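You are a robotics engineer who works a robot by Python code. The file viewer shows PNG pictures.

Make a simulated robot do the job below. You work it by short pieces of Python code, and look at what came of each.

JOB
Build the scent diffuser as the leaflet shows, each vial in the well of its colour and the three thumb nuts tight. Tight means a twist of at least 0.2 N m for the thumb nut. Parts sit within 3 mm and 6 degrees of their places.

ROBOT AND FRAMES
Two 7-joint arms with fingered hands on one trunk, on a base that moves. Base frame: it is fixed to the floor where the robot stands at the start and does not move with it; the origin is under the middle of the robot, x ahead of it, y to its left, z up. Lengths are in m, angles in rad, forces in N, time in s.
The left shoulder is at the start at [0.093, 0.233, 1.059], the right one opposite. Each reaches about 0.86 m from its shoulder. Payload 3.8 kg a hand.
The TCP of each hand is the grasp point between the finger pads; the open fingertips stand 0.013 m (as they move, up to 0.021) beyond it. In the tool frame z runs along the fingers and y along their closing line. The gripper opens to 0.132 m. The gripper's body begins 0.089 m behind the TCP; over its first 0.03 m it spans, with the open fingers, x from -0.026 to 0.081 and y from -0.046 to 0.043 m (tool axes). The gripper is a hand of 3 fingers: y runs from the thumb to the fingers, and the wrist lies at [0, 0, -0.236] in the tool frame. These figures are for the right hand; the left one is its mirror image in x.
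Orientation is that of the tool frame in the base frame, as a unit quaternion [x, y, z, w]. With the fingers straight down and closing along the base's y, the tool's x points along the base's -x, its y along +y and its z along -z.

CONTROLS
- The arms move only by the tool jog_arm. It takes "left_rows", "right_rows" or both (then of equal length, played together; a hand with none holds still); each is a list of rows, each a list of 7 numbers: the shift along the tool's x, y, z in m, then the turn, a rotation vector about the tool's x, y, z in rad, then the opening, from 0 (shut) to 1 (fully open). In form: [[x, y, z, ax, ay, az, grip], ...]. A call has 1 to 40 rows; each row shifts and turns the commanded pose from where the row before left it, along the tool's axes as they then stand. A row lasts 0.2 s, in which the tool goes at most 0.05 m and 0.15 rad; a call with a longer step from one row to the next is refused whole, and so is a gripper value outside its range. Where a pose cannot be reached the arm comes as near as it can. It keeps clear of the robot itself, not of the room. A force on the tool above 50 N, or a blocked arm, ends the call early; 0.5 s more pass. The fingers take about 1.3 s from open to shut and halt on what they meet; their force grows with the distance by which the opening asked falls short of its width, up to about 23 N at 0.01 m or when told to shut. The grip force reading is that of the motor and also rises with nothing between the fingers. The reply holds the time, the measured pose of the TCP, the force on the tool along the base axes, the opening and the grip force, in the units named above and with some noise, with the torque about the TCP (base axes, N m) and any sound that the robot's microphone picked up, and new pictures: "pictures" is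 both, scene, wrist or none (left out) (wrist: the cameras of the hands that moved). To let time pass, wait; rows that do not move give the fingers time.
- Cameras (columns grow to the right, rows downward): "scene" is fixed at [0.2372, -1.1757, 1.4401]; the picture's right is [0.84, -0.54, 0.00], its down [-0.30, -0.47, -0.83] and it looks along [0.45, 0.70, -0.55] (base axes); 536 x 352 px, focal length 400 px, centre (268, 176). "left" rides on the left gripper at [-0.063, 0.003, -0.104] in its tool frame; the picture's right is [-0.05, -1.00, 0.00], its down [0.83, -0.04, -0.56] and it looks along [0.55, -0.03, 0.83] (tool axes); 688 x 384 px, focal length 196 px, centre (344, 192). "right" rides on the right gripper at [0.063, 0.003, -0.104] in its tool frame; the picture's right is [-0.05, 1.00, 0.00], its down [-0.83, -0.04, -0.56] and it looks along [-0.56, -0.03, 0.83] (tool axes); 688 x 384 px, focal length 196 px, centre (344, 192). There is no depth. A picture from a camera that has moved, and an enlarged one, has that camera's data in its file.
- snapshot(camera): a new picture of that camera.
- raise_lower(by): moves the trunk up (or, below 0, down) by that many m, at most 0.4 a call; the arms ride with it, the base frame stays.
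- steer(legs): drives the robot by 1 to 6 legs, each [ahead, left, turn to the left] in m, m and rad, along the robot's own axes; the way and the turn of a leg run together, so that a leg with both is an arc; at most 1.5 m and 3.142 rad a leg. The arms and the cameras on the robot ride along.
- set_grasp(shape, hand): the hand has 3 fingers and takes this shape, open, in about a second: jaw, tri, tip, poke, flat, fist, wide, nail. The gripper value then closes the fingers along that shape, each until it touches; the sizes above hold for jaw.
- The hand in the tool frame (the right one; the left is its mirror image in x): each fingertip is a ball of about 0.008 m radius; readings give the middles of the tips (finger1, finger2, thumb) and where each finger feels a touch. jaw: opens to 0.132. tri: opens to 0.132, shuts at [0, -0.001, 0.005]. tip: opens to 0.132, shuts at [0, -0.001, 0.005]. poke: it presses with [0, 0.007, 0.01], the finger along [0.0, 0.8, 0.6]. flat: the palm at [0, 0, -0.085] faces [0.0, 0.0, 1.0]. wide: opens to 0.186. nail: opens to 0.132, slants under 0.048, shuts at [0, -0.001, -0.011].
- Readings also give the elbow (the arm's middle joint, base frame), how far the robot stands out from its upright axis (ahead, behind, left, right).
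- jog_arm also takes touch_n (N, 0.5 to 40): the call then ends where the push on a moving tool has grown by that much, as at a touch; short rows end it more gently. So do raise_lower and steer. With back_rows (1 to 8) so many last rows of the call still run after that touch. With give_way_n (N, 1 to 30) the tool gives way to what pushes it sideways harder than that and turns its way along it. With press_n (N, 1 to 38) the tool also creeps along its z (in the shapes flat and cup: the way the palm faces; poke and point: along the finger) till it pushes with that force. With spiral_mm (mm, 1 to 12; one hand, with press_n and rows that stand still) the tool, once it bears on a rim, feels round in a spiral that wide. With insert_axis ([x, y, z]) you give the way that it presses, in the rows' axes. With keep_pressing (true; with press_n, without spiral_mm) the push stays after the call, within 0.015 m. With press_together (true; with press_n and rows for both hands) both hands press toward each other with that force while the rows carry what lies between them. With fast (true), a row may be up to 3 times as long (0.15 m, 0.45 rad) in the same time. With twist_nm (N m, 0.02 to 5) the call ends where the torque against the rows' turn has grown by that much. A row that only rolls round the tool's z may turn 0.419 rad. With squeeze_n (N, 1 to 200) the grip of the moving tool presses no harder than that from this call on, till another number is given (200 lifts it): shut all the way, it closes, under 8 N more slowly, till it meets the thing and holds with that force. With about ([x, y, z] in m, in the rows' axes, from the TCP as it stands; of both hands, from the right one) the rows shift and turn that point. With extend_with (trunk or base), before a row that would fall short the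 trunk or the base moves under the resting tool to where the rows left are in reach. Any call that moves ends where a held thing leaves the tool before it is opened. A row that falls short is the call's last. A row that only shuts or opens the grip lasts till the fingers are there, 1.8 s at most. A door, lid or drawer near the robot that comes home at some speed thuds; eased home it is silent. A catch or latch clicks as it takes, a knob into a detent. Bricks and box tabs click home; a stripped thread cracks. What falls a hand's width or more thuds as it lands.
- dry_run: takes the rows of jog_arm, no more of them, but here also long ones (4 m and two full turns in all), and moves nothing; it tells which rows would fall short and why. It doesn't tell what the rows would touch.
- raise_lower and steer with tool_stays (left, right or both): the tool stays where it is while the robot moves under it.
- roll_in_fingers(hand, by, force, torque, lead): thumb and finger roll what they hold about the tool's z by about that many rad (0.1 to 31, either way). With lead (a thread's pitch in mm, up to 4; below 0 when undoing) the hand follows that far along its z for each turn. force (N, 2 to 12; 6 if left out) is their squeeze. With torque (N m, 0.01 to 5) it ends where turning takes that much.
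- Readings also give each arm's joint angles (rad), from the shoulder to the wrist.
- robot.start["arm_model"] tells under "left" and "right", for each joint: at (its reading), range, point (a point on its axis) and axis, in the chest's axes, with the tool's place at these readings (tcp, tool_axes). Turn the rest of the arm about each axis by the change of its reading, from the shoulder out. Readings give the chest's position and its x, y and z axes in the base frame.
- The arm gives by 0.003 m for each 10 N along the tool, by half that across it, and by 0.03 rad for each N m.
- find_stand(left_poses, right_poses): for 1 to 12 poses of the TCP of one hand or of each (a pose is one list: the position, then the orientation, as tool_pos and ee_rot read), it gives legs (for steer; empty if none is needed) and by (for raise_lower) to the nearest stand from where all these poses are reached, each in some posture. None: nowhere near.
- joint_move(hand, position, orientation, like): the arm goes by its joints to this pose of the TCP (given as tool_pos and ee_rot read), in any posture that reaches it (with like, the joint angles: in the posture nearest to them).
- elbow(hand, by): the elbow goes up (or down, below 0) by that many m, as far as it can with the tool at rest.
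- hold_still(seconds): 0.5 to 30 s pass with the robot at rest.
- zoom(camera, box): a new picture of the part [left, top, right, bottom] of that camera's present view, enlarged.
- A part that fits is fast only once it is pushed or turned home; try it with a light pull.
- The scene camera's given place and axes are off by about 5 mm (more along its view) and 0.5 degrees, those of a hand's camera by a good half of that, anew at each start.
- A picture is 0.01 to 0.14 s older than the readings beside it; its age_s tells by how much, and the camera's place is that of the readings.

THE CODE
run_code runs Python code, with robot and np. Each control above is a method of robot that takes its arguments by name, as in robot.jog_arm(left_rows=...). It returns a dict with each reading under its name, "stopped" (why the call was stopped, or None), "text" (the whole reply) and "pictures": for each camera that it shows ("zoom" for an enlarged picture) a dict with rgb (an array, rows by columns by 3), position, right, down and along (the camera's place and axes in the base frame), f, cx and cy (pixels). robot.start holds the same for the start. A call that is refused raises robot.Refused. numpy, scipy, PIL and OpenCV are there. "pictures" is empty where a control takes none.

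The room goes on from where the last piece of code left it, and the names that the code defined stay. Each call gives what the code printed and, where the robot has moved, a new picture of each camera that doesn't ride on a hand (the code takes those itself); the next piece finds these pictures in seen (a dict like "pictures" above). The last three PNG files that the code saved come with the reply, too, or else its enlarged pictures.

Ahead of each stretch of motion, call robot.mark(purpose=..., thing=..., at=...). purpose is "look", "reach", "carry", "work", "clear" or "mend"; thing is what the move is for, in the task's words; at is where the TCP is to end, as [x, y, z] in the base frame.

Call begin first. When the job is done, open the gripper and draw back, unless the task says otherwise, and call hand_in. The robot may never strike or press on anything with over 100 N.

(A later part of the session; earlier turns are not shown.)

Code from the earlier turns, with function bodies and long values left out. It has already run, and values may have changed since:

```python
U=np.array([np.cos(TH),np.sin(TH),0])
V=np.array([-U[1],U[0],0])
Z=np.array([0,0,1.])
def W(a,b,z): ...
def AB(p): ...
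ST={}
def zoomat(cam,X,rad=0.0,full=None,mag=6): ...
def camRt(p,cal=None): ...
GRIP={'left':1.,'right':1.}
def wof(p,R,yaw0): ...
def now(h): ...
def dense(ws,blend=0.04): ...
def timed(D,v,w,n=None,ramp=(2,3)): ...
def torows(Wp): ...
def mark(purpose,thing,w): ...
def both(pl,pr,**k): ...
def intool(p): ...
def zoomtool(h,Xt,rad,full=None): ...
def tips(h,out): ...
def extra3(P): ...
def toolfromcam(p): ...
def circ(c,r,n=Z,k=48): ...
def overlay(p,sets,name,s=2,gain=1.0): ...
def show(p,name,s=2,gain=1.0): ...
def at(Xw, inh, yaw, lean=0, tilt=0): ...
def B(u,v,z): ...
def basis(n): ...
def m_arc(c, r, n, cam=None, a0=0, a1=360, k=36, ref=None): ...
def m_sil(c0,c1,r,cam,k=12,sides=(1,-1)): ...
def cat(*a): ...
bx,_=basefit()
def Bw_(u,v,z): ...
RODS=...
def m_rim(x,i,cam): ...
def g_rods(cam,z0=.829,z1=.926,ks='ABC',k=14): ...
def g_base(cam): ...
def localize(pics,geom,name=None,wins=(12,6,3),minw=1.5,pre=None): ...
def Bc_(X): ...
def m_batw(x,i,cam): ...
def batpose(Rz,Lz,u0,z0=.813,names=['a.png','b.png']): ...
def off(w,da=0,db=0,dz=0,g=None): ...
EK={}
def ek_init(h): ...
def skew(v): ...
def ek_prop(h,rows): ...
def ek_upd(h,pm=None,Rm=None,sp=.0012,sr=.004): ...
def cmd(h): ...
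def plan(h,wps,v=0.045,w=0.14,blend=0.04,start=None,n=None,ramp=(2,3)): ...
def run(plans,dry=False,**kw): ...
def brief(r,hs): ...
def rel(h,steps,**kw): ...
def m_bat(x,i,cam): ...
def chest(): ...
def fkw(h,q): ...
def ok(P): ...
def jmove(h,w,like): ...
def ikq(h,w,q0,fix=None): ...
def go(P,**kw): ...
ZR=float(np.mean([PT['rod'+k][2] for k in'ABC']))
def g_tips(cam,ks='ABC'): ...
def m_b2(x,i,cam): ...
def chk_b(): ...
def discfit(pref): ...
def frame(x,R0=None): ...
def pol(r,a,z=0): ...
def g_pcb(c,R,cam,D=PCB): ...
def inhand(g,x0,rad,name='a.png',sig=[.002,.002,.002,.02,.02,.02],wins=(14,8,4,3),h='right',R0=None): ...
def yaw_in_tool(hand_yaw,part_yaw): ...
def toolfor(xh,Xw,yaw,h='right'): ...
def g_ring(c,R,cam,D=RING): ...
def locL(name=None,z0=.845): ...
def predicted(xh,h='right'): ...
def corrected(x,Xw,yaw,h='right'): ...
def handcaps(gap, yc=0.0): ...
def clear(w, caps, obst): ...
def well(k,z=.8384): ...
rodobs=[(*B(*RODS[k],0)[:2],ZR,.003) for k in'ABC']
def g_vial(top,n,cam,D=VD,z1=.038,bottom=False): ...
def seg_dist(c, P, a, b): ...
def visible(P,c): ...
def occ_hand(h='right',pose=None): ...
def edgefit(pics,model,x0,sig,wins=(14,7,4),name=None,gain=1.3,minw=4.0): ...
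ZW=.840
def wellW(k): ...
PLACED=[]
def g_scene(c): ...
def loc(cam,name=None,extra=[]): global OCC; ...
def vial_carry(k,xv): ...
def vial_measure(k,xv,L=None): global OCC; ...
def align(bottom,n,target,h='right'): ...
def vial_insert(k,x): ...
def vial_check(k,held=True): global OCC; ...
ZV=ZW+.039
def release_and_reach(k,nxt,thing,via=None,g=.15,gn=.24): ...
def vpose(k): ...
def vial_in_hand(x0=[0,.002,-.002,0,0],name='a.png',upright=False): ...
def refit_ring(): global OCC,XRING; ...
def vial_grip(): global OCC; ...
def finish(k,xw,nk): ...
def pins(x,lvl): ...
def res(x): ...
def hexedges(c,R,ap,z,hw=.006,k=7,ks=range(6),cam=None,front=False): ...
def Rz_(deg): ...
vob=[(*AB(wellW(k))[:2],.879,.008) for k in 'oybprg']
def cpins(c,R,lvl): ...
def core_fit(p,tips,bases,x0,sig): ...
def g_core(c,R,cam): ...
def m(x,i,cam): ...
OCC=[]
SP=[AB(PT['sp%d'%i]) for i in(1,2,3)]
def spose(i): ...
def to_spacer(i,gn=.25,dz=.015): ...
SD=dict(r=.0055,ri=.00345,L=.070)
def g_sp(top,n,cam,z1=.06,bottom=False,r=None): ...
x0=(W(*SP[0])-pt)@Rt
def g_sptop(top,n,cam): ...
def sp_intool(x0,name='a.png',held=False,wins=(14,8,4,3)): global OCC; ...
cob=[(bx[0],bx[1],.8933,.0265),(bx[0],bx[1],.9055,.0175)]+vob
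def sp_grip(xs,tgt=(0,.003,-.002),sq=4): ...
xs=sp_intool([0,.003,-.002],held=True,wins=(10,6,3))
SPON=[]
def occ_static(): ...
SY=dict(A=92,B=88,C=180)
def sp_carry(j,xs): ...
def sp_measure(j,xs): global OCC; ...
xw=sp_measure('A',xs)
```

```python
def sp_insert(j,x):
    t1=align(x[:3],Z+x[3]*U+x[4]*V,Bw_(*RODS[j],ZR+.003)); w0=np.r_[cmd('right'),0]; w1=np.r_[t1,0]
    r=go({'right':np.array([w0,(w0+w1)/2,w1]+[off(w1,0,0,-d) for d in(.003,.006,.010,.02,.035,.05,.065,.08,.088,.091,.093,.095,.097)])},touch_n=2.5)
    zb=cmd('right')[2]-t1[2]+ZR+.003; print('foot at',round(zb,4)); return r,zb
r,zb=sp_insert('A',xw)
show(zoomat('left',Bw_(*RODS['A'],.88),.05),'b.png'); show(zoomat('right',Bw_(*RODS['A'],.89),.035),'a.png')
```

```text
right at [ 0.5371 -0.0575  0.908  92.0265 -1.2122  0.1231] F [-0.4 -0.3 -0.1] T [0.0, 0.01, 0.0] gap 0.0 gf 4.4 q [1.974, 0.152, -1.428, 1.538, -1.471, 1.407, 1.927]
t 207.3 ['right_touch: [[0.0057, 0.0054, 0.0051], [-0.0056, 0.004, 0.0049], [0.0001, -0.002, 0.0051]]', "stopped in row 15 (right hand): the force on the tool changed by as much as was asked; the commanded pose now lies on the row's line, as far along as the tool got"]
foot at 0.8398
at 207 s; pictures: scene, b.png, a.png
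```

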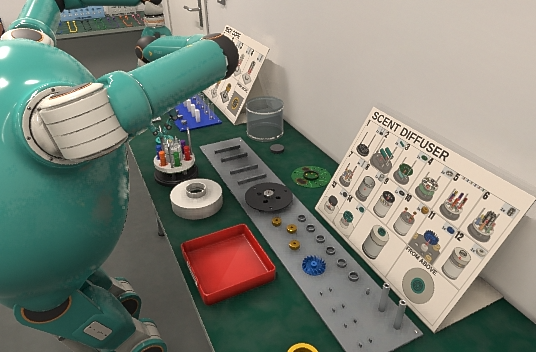

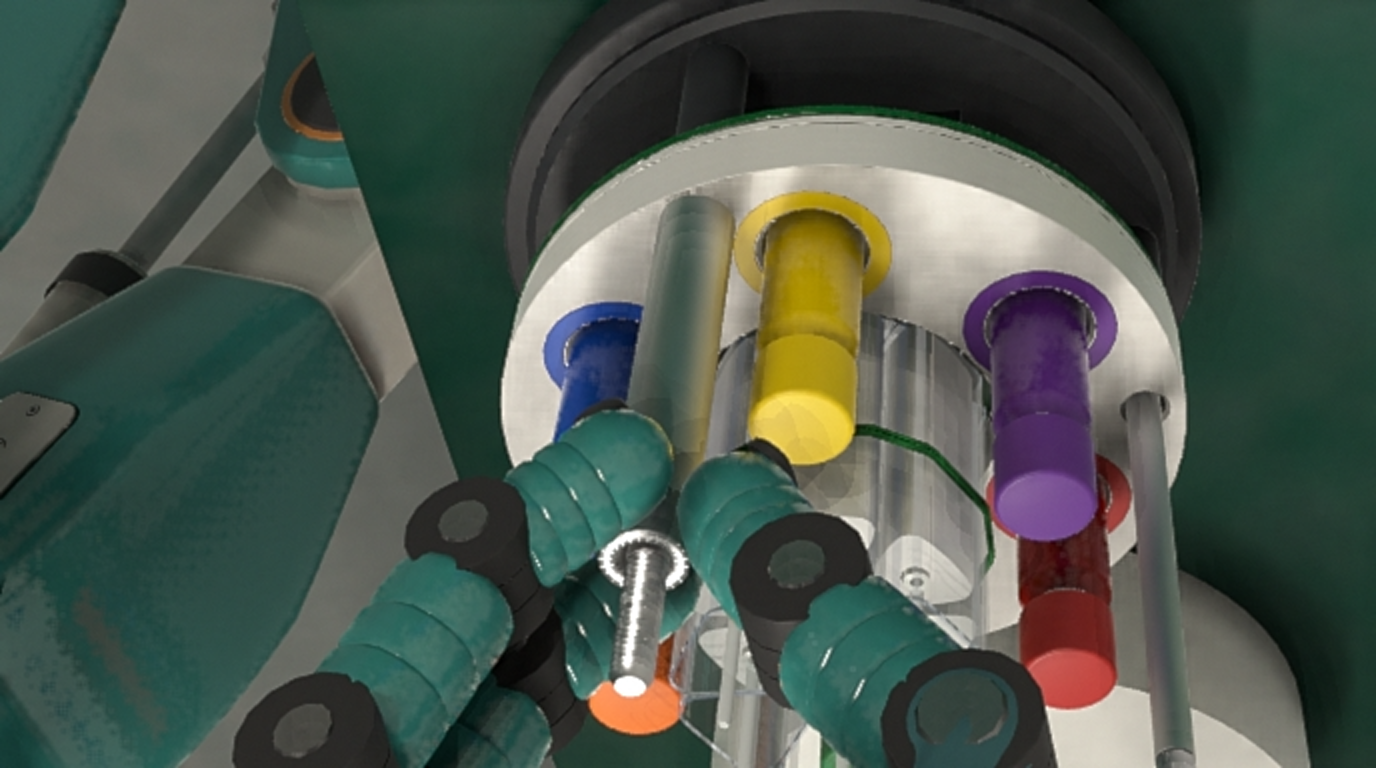

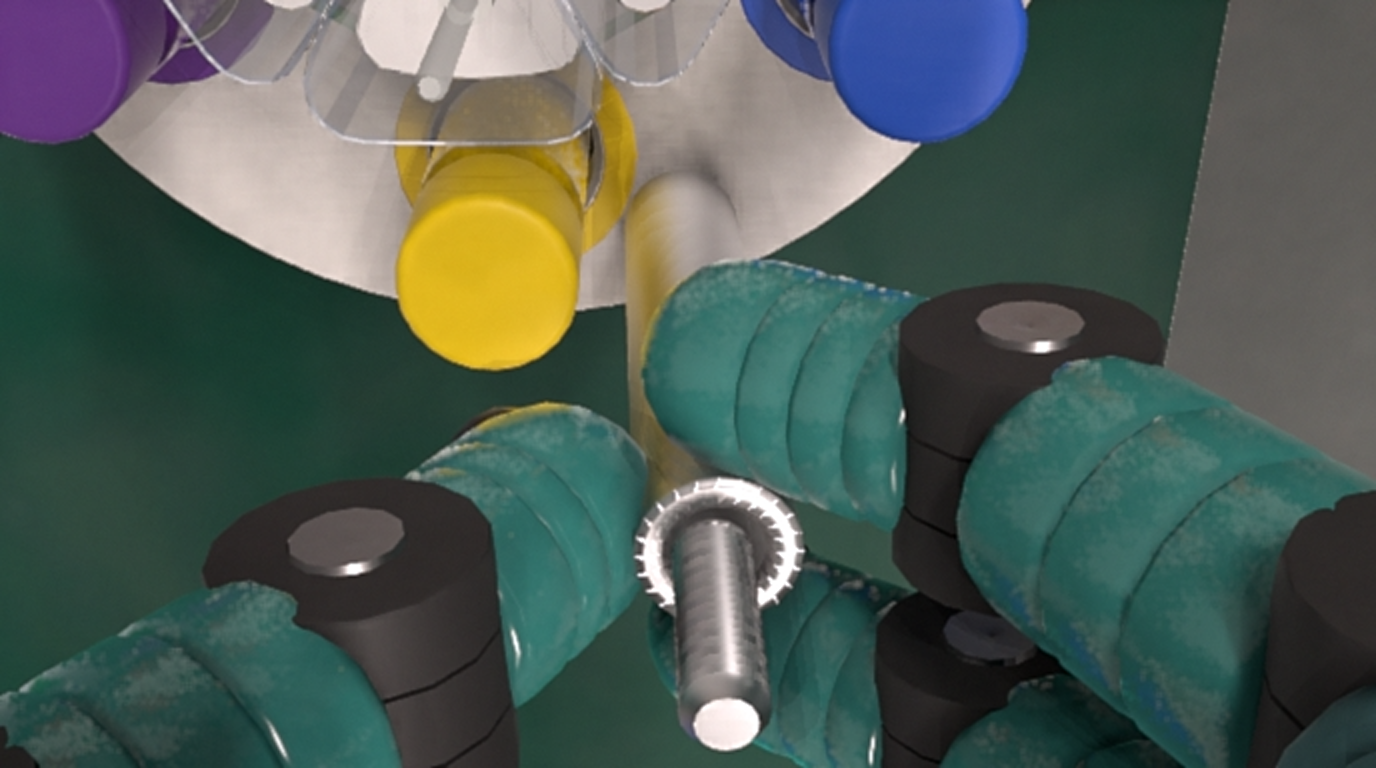

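```python
def sp_release(j,g=.15):
    SPON.append(j); c0=cmd('right'); w0=np.r_[c0,0]; mark('clear','spacer',(c0[0],c0[1],.96))
    return go({'right':np.array([w0,off(w0,0,0,0,g)]+[off(w0,0,0,d,gg) for d,gg in((.008,g),(.025,.18),(.05,.22))])})
def sp_next(i):
    nxt=off(spose(i),.002,.001); mark('reach','spacer',nxt); c1=cmd('right'); gn=.25
    r=go({'right':plan('right',[off(c1,.015,-.015,.02,gn),(.72,max(c1[1]-.2,-.36),.985,(c1[3]+90)/2,0,0,gn),(.76,nxt[1]+.10,.955,90,0,0,gn),off(nxt,dz=.065,g=gn),off(nxt,dz=.015,g=gn)],blend=[.02,.10,.05,.035],ramp=(2,4))})
    pt,Rt=EK['right'][:2]; x0=(W(*SP[i])+U*.002+V*.001-pt)@Rt
    return sp_intool(x0,wins=(18,10,5,3))
sp_release('A'); xs=sp_next(1)
```

```text
right at [ 0.5354 -0.058   0.9561 92.0274 -1.134   0.0393] F [ 0.1 -0.4  0.1] T [0.0, 0.0, 0.03] gap 0.0295 gf 0.1 q [2.042, 0.185, -1.356, 1.545, -1.401, 1.471, 1.923]
t 209.2 []
right at [ 0.7776 -0.7779  0.869  90.3235 -0.1539  0.1699] F [0.  0.6 0.5] T [0.0, 0.03, 0.01] gap 0.0327 gf 0.0 q [1.286, 1.688, -1.421, 1.4, -1.29, 1.187, 0.145]
t 213.9 []
spacer in tool [0.001  0.0013 0.014 ] [ 0.04 -0.01] (0.58, 0.53, [102])
at 214 s; pictures: scene, a.png
```

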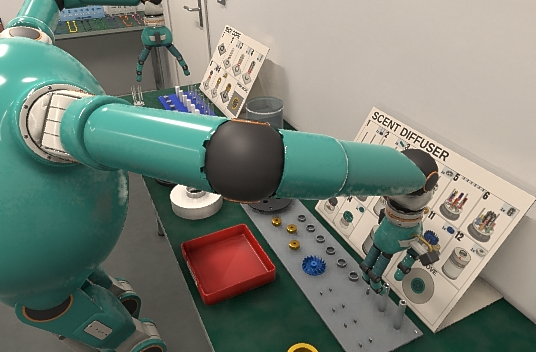

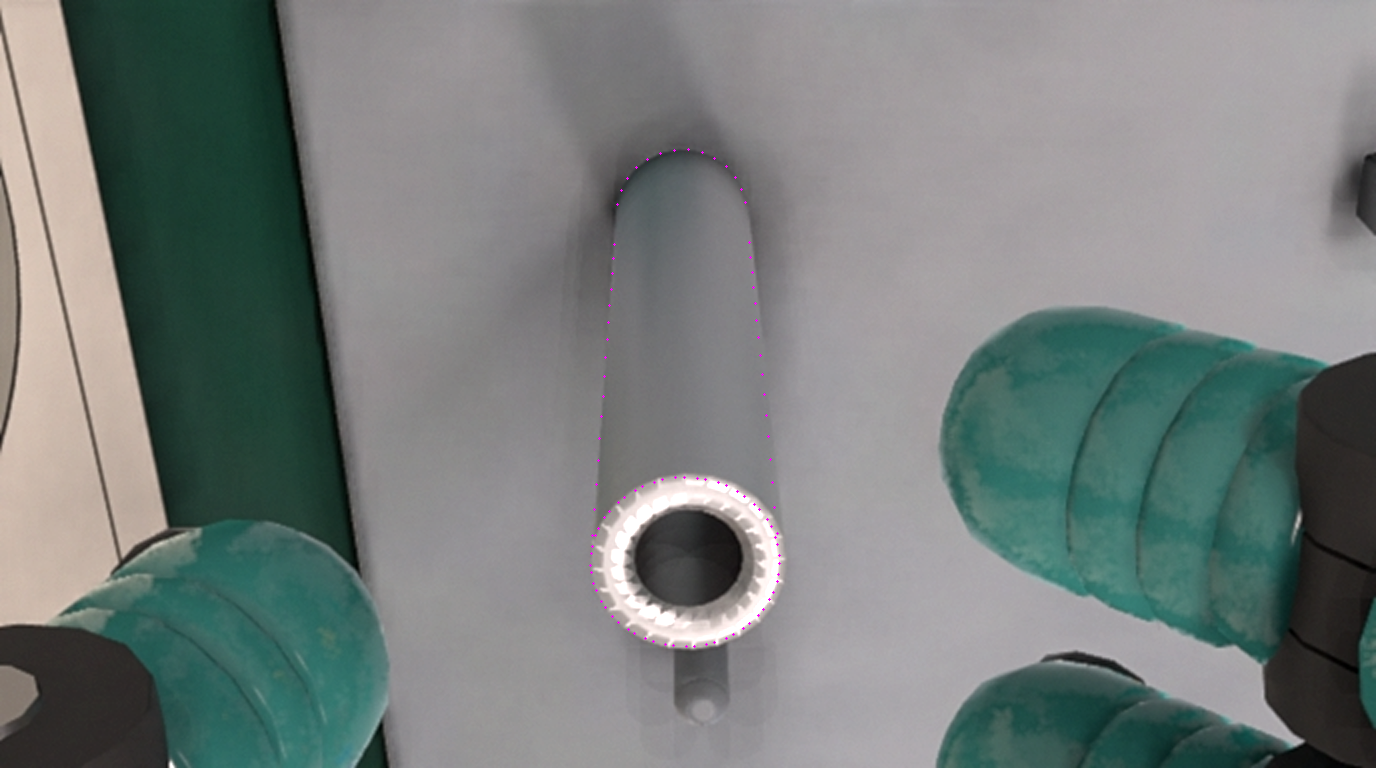

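```python
r=sp_grip(xs); xs=sp_intool([0,.003,-.002],held=True,wins=(10,6,3),name=None)
assert len(ST['right_touch'])==3 and abs(xs[1]-.003)<.002
r=sp_carry('B',xs); xw=sp_measure('B',xs)
```

```text
right at [ 0.7792 -0.7781  0.8531 90.3237 -0.0769  0.085 ] F [ 0.9  0.1 -0.6] T [0.01, -0.02, 0.02] gap 0.0016 gf 4.2 q [1.26, 1.667, -1.426, 1.384, -1.292, 1.154, 0.141]
t 216.3 ['right_touch: [[0.0051, 0.0052, 0.0046], [-0.0046, 0.0045, 0.0054], [-0.0002, -0.0032, 0.0033]]']
[[0.0123, 0.0081, 0.005], [-0.013, 0.0079, 0.006], [0.0001, -0.0107, 0.0036]]
spacer in tool [ 0.0018  0.0023 -0.004 ] [0.67 0.31] (0.81, 0.37, [84])
right at [ 0.5309 -0.1531  1.0052 88.1348 -0.0864 -0.0753] F [-0.9 -0.1 -0.4] T [0.0, 0.02, 0.01] gap 0.0011 gf 4.1 q [2.087, 0.485, -1.312, 1.936, -1.306, 1.477, 2.105]
t 221.3 ['right_touch: [[0.0059, 0.0062, 0.005], [-0.0061, 0.0059, 0.0053], [-0.0002, -0.0015, 0.0047]]']
view left [ 1.05  0.19  0.01 -0.52  0.43 -0.24] sd [0.45 0.47 0.43 1.22 1.14 1.13] (0.7, 0.47, [185])
view right [-1.7   0.5   0.32 -0.54 -0.54  0.69] sd [0.32 0.45 0.5  1.46 1.25 1.23] (0.85, 0.26, [164])
bottom - rod tip [-0.0012  0.0014  0.0075] tilt [-0.12 -0.42] sd [0.11 0.1  0.13 2.06 2.49] (0.49, 0.5, [48, 37]) in hand [0.0008 0.0022 0.067 ]
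at 221 s; pictures: scene, a.png, b.png, c.png
```

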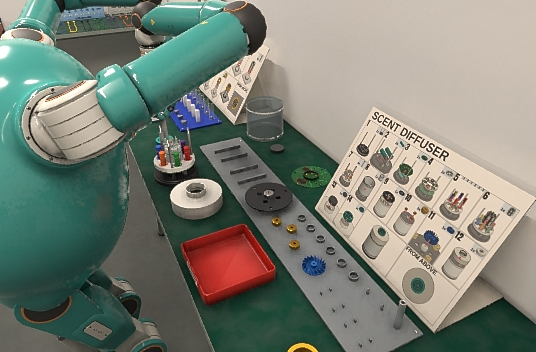

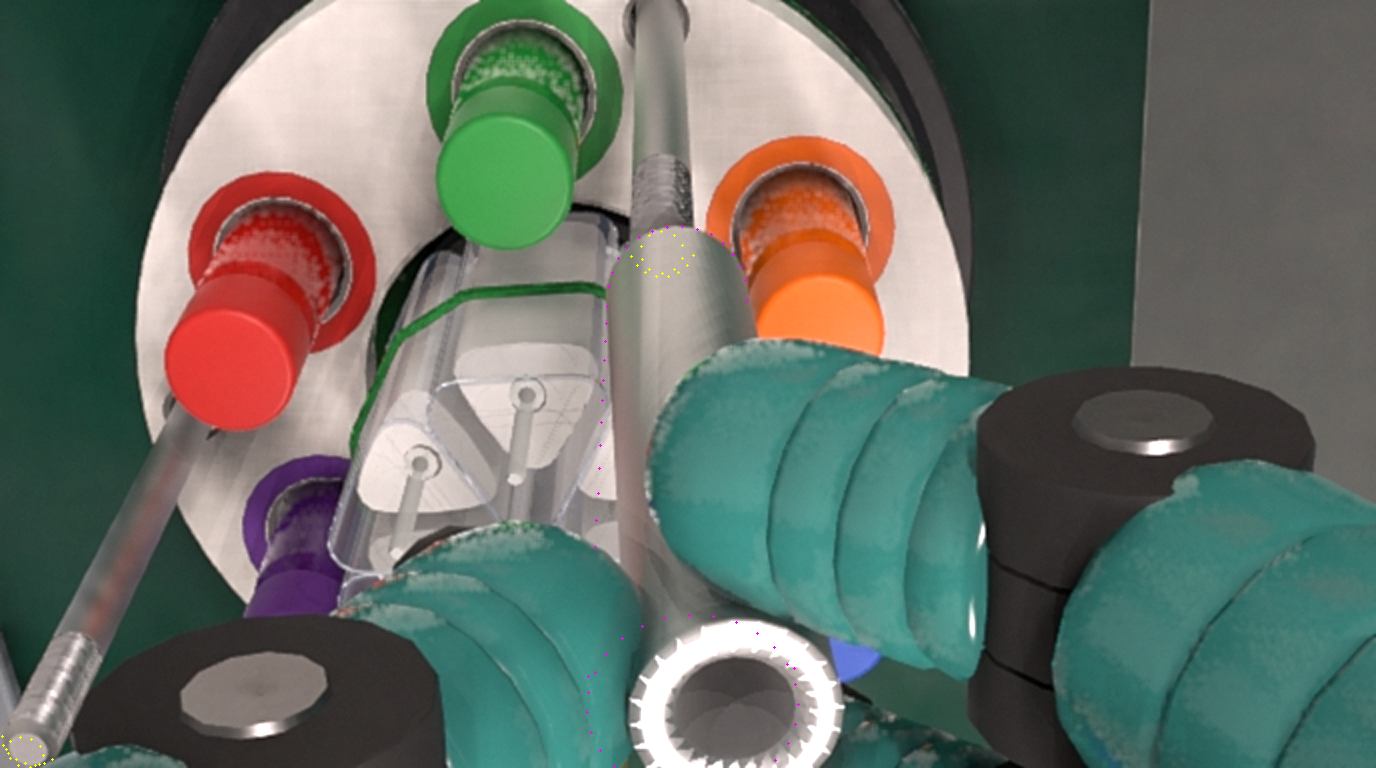

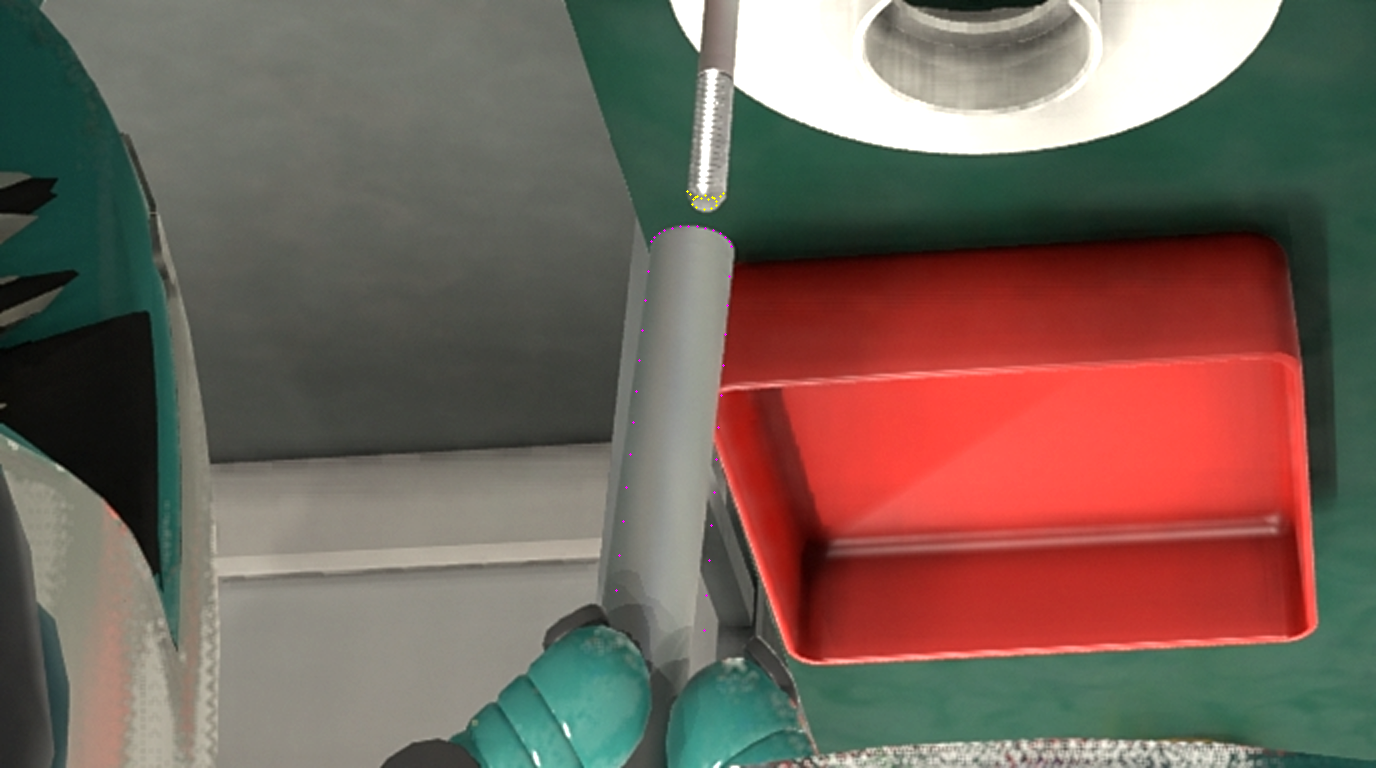

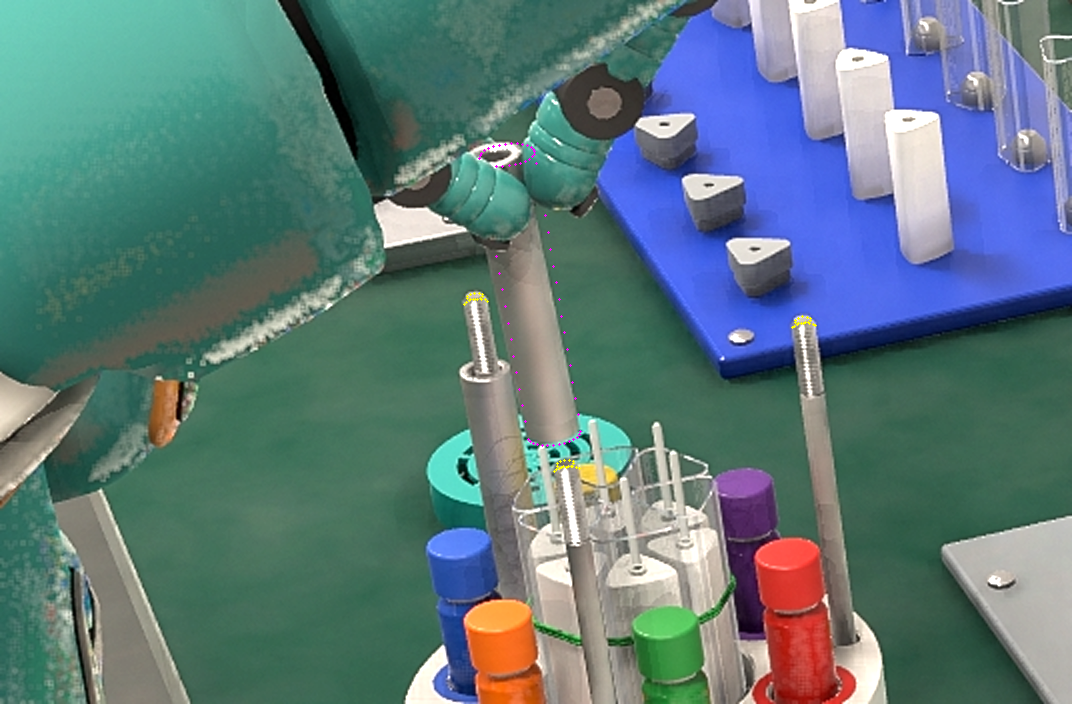

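```python
xs=sp_intool([0.0005,.0045,-.003],held=True,wins=(16,10,6,3),name=None); xw=sp_measure('B',xs)
```

```text
spacer in tool [ 0.0005  0.0049 -0.0021] [-0.07  2.38] (0.58, 0.52, [84])
view left [ 1.11  0.09  0.07 -0.79  0.24 -0.28] sd [0.44 0.48 0.42 1.24 1.12 1.13] (0.73, 0.45, [189])
view right [-1.73  0.46  0.35 -0.72 -0.5   1.17] sd [0.32 0.45 0.5  1.46 1.24 1.23] (0.84, 0.25, [166])
bottom - rod tip [-0.001   0.0013  0.0075] tilt [-2.16  0.09] sd [0.08 0.11 0.14 1.83 2.26] (0.75, 0.47, [49, 38]) in hand [0.0008 0.002  0.067 ]
at 221 s; pictures: a.png, b.png, c.png
```

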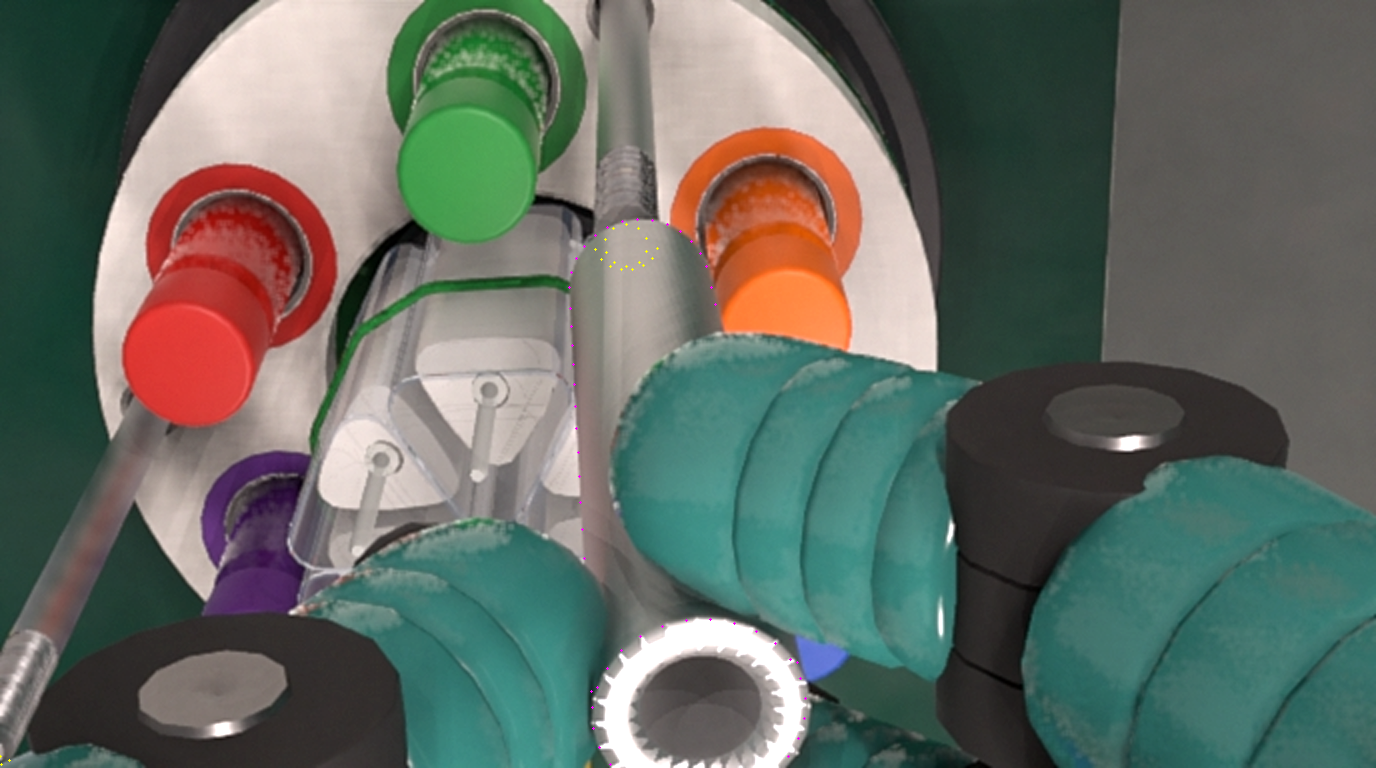

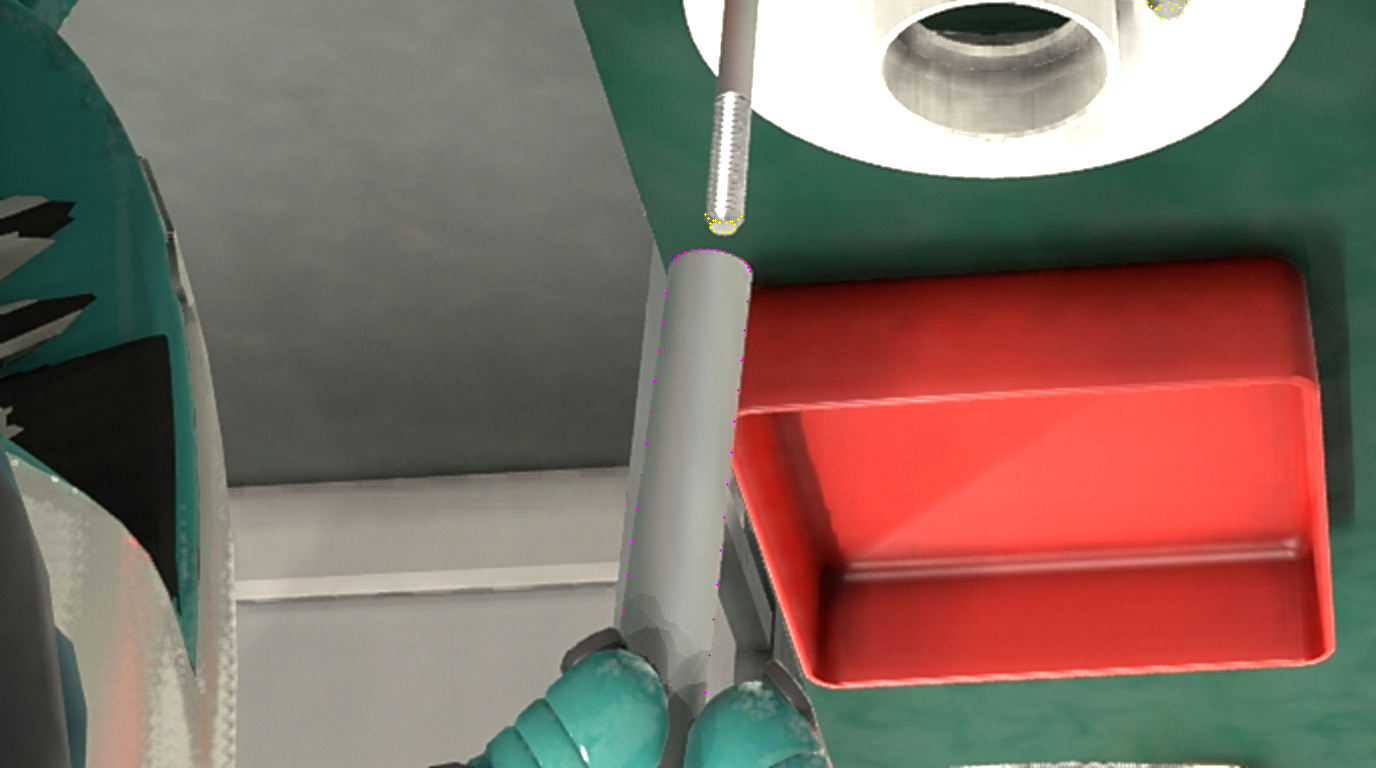

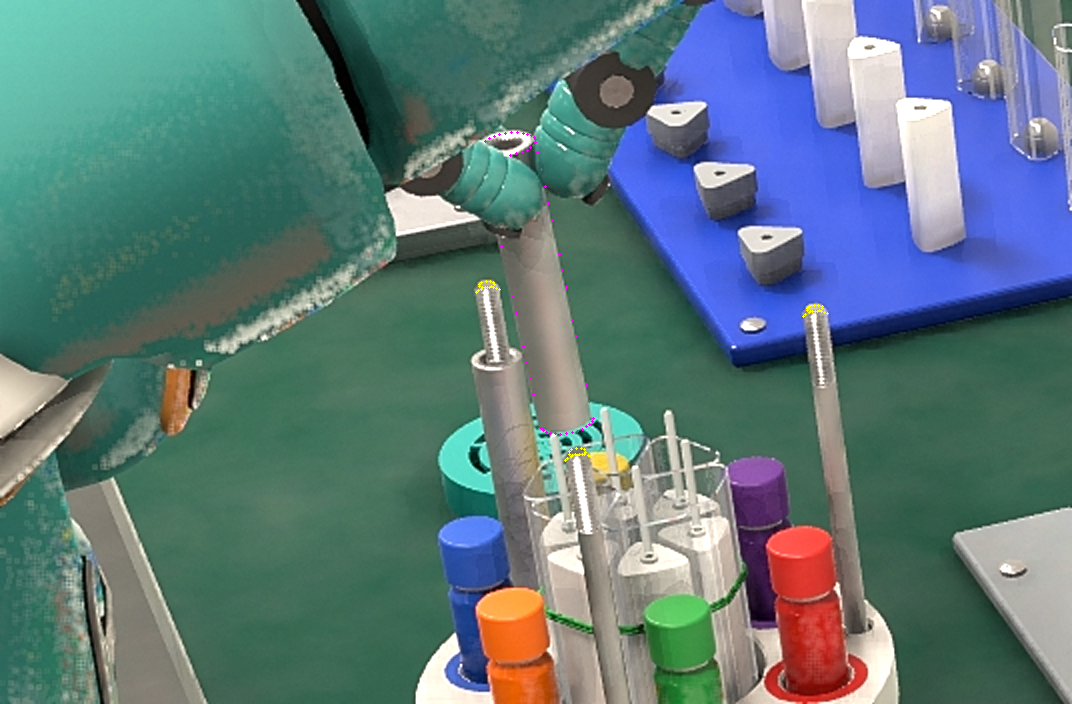

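```python
r,zb=sp_insert('B',xw); assert r['stopped'] and abs(zb-.840)<.0025
sp_release('B'); xs=sp_next(2)
show(zoomat('left',Bw_(0,0,.87),.07),'b.png')
```

```text
right at [ 0.5356 -0.1554  0.9357 87.7233 -2.1885  0.0771] F [-0.2 -1.5  0. ] T [-0.03, 0.02, 0.01] gap 0.001 gf 4.0 q [1.969, 0.454, -1.412, 1.937, -1.429, 1.391, 2.103]
t 225.3 ['right_touch: [[0.0057, 0.0059, 0.0052], [-0.0071, 0.0062, 0.0045], [0.0001, -0.001, 0.0038]]', "stopped in row 10 (right hand): the force on the tool changed by as much as was asked; the commanded pose now lies on the row's line, as far along as the tool got"]
foot at 0.8683
Traceback (most recent call last):
  File "code110", line 1, in <module>
    r,zb=sp_insert('B',xw); assert r['stopped'] and abs(zb-.840)<.0025
                                   ^^^^^^^^^^^^^^^^^^^^^^^^^^^^^^^^^^^
AssertionError
at 225 s; pictures: scene
```

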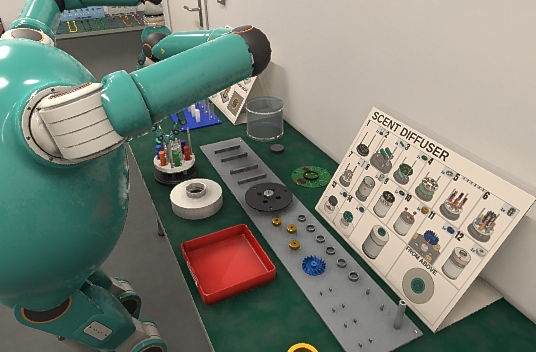

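```python
show(zoomat('right',Bw_(*RODS['B'],.90),.035),'a.png'); show(zoomat('left',Bw_(*RODS['B'],.90),.05),'b.png'); show(zoomat('scene',Bw_(*RODS['B'],.89),.04),'c.png')
print(cmd('right'), ST['right_force'])
```

```text
[ 0.5355 -0.1553  0.9356 87.7235 -2.1885  0.0771] [-0.4, -1.5, 0.0]
at 225 s; pictures: a.png, b.png, c.png
```

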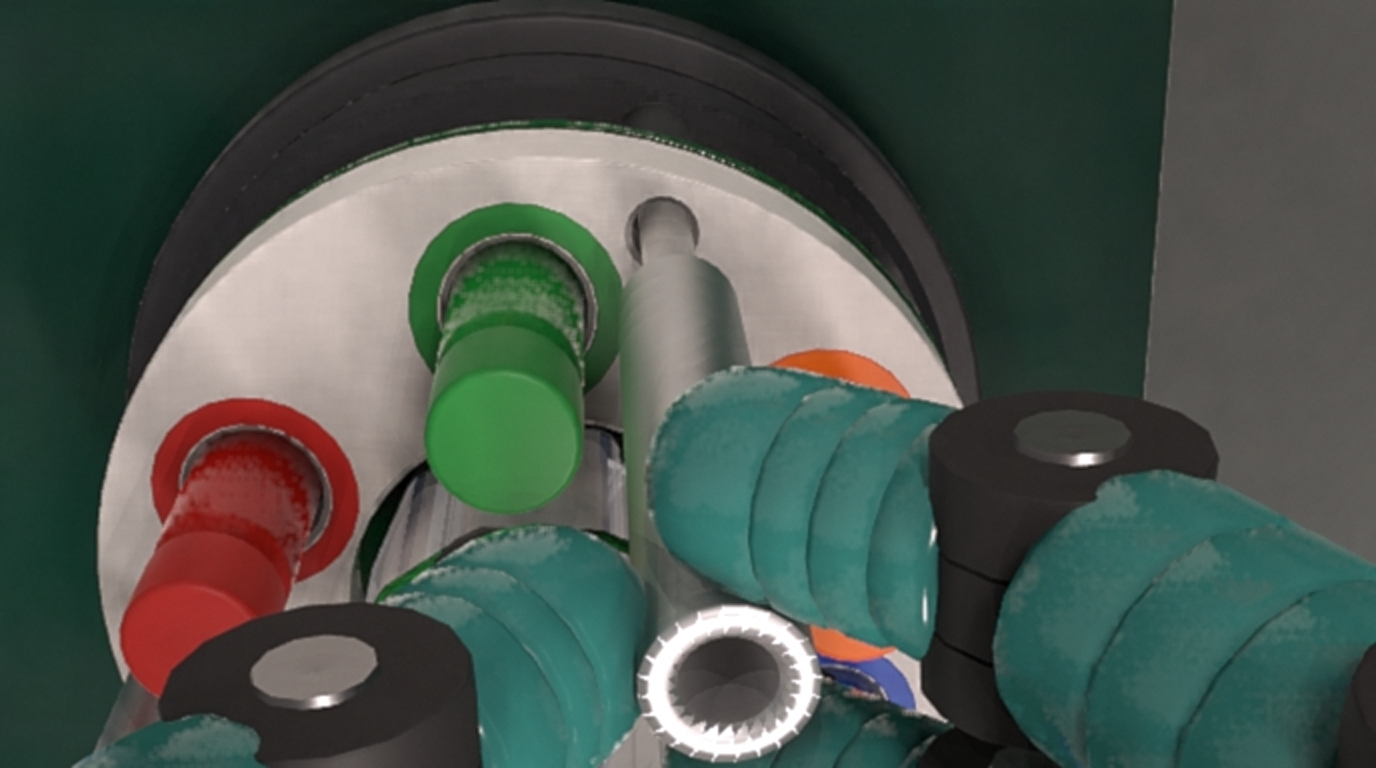

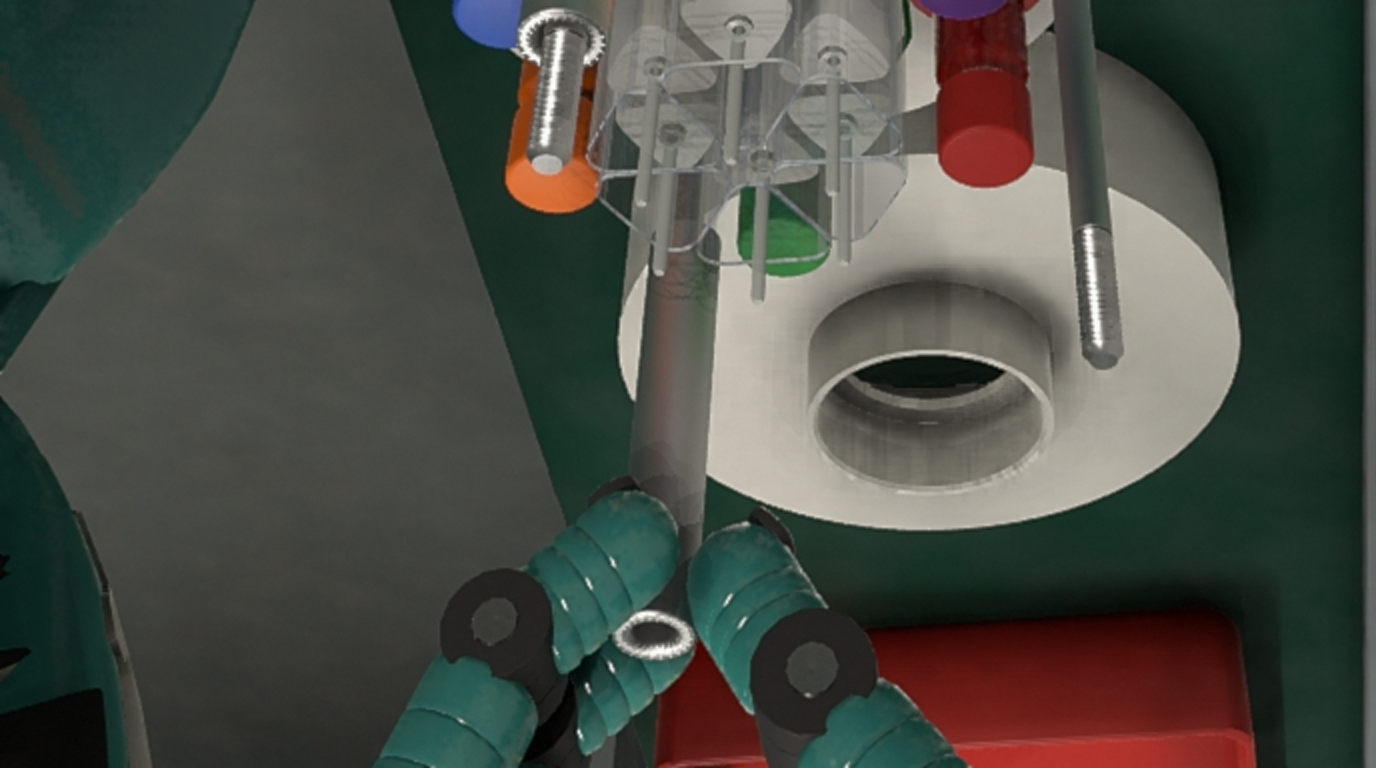

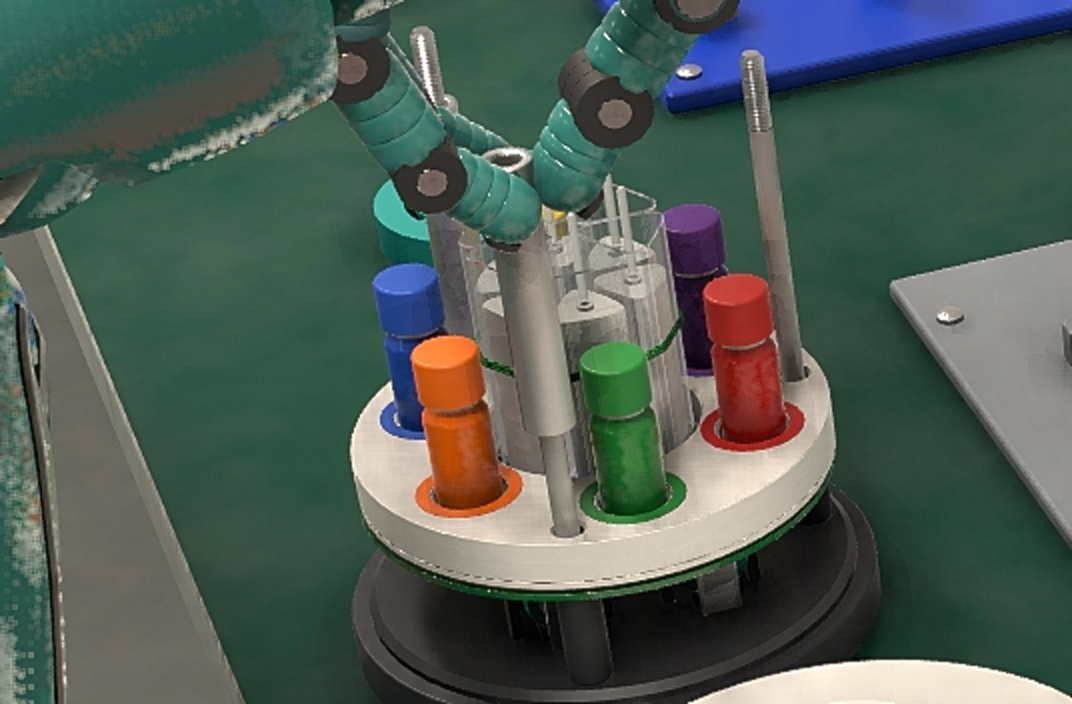

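```python
w0=np.r_[cmd('right'),0]; z0=w0[2]
r=go({'right':np.array([w0]+[off(w0,-.0002,-.0008,-d) for d in(.004,.012,.02,.025,.028,.030,.032)])},touch_n=3); zb+=cmd('right')[2]-z0; print(zb)
assert r['stopped'] and abs(zb-.840)<.0025
sp_release('B'); xs=sp_next(2)
show(zoomat('left',Bw_(0,0,.87),.07),'b.png');show(zoomat('scene',Bw_(0,0,.87),.05),'c.png')
```

```text
right at [ 0.5354 -0.1552  0.9071 87.7264 -2.2002 -0.0847] F [-0.3 -1.2  1.7] T [0.01, 0.04, 0.02] gap 0.0011 gf 3.3 q [1.925, 0.433, -1.461, 1.936, -1.496, 1.354, 2.114]
t 227.2 ['right_touch: [[0.0064, 0.0064, 0.0043], [-0.0066, 0.0062, 0.0046], [-0.0003, -0.0016, 0.0045]]']
0.8377349488972615
Traceback (most recent call last):
  File "code112", line 3, in <module>
    assert r['stopped'] and abs(zb-.840)<.0025
           ^^^^^^^^^^^^^^^^^^^^^^^^^^^^^^^^^^^
AssertionError
at 227 s; pictures: scene
```

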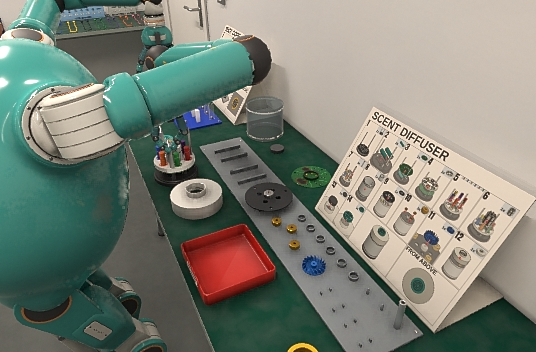

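```python
sp_release('B'); xs=sp_next(2)
show(zoomat('left',Bw_(0,0,.87),.07),'b.png');show(zoomat('scene',Bw_(0,0,.87),.05),'c.png')
```

```text
right at [ 0.5348 -0.1563  0.9564 87.7264 -2.2002 -0.0847] F [-0.3  0.7 -0.3] T [-0.01, -0.02, -0.05] gap 0.0286 gf 0.1 q [1.993, 0.469, -1.377, 1.941, -1.393, 1.417, 2.1]
t 229.1 []
!! off right [ 0.0051 -0.0012 -0.0006 -0.0013  0.0015  0.0028]
right at [ 0.7817 -0.8217  0.8683 90.1618 -0.0768  0.0851] F [-0.1 -0.3  0. ] T [-0.02, -0.05, -0.01] gap 0.032 gf 0.1 q [1.307, 1.682, -1.475, 1.243, -1.216, 1.192, -0.019]
t 233.6 []
spacer in tool [0.0005 0.0036 0.0125] [-0.08  0.42] (0.25, 1.02, [102])
at 234 s; pictures: scene, a.png, b.png, c.png
```

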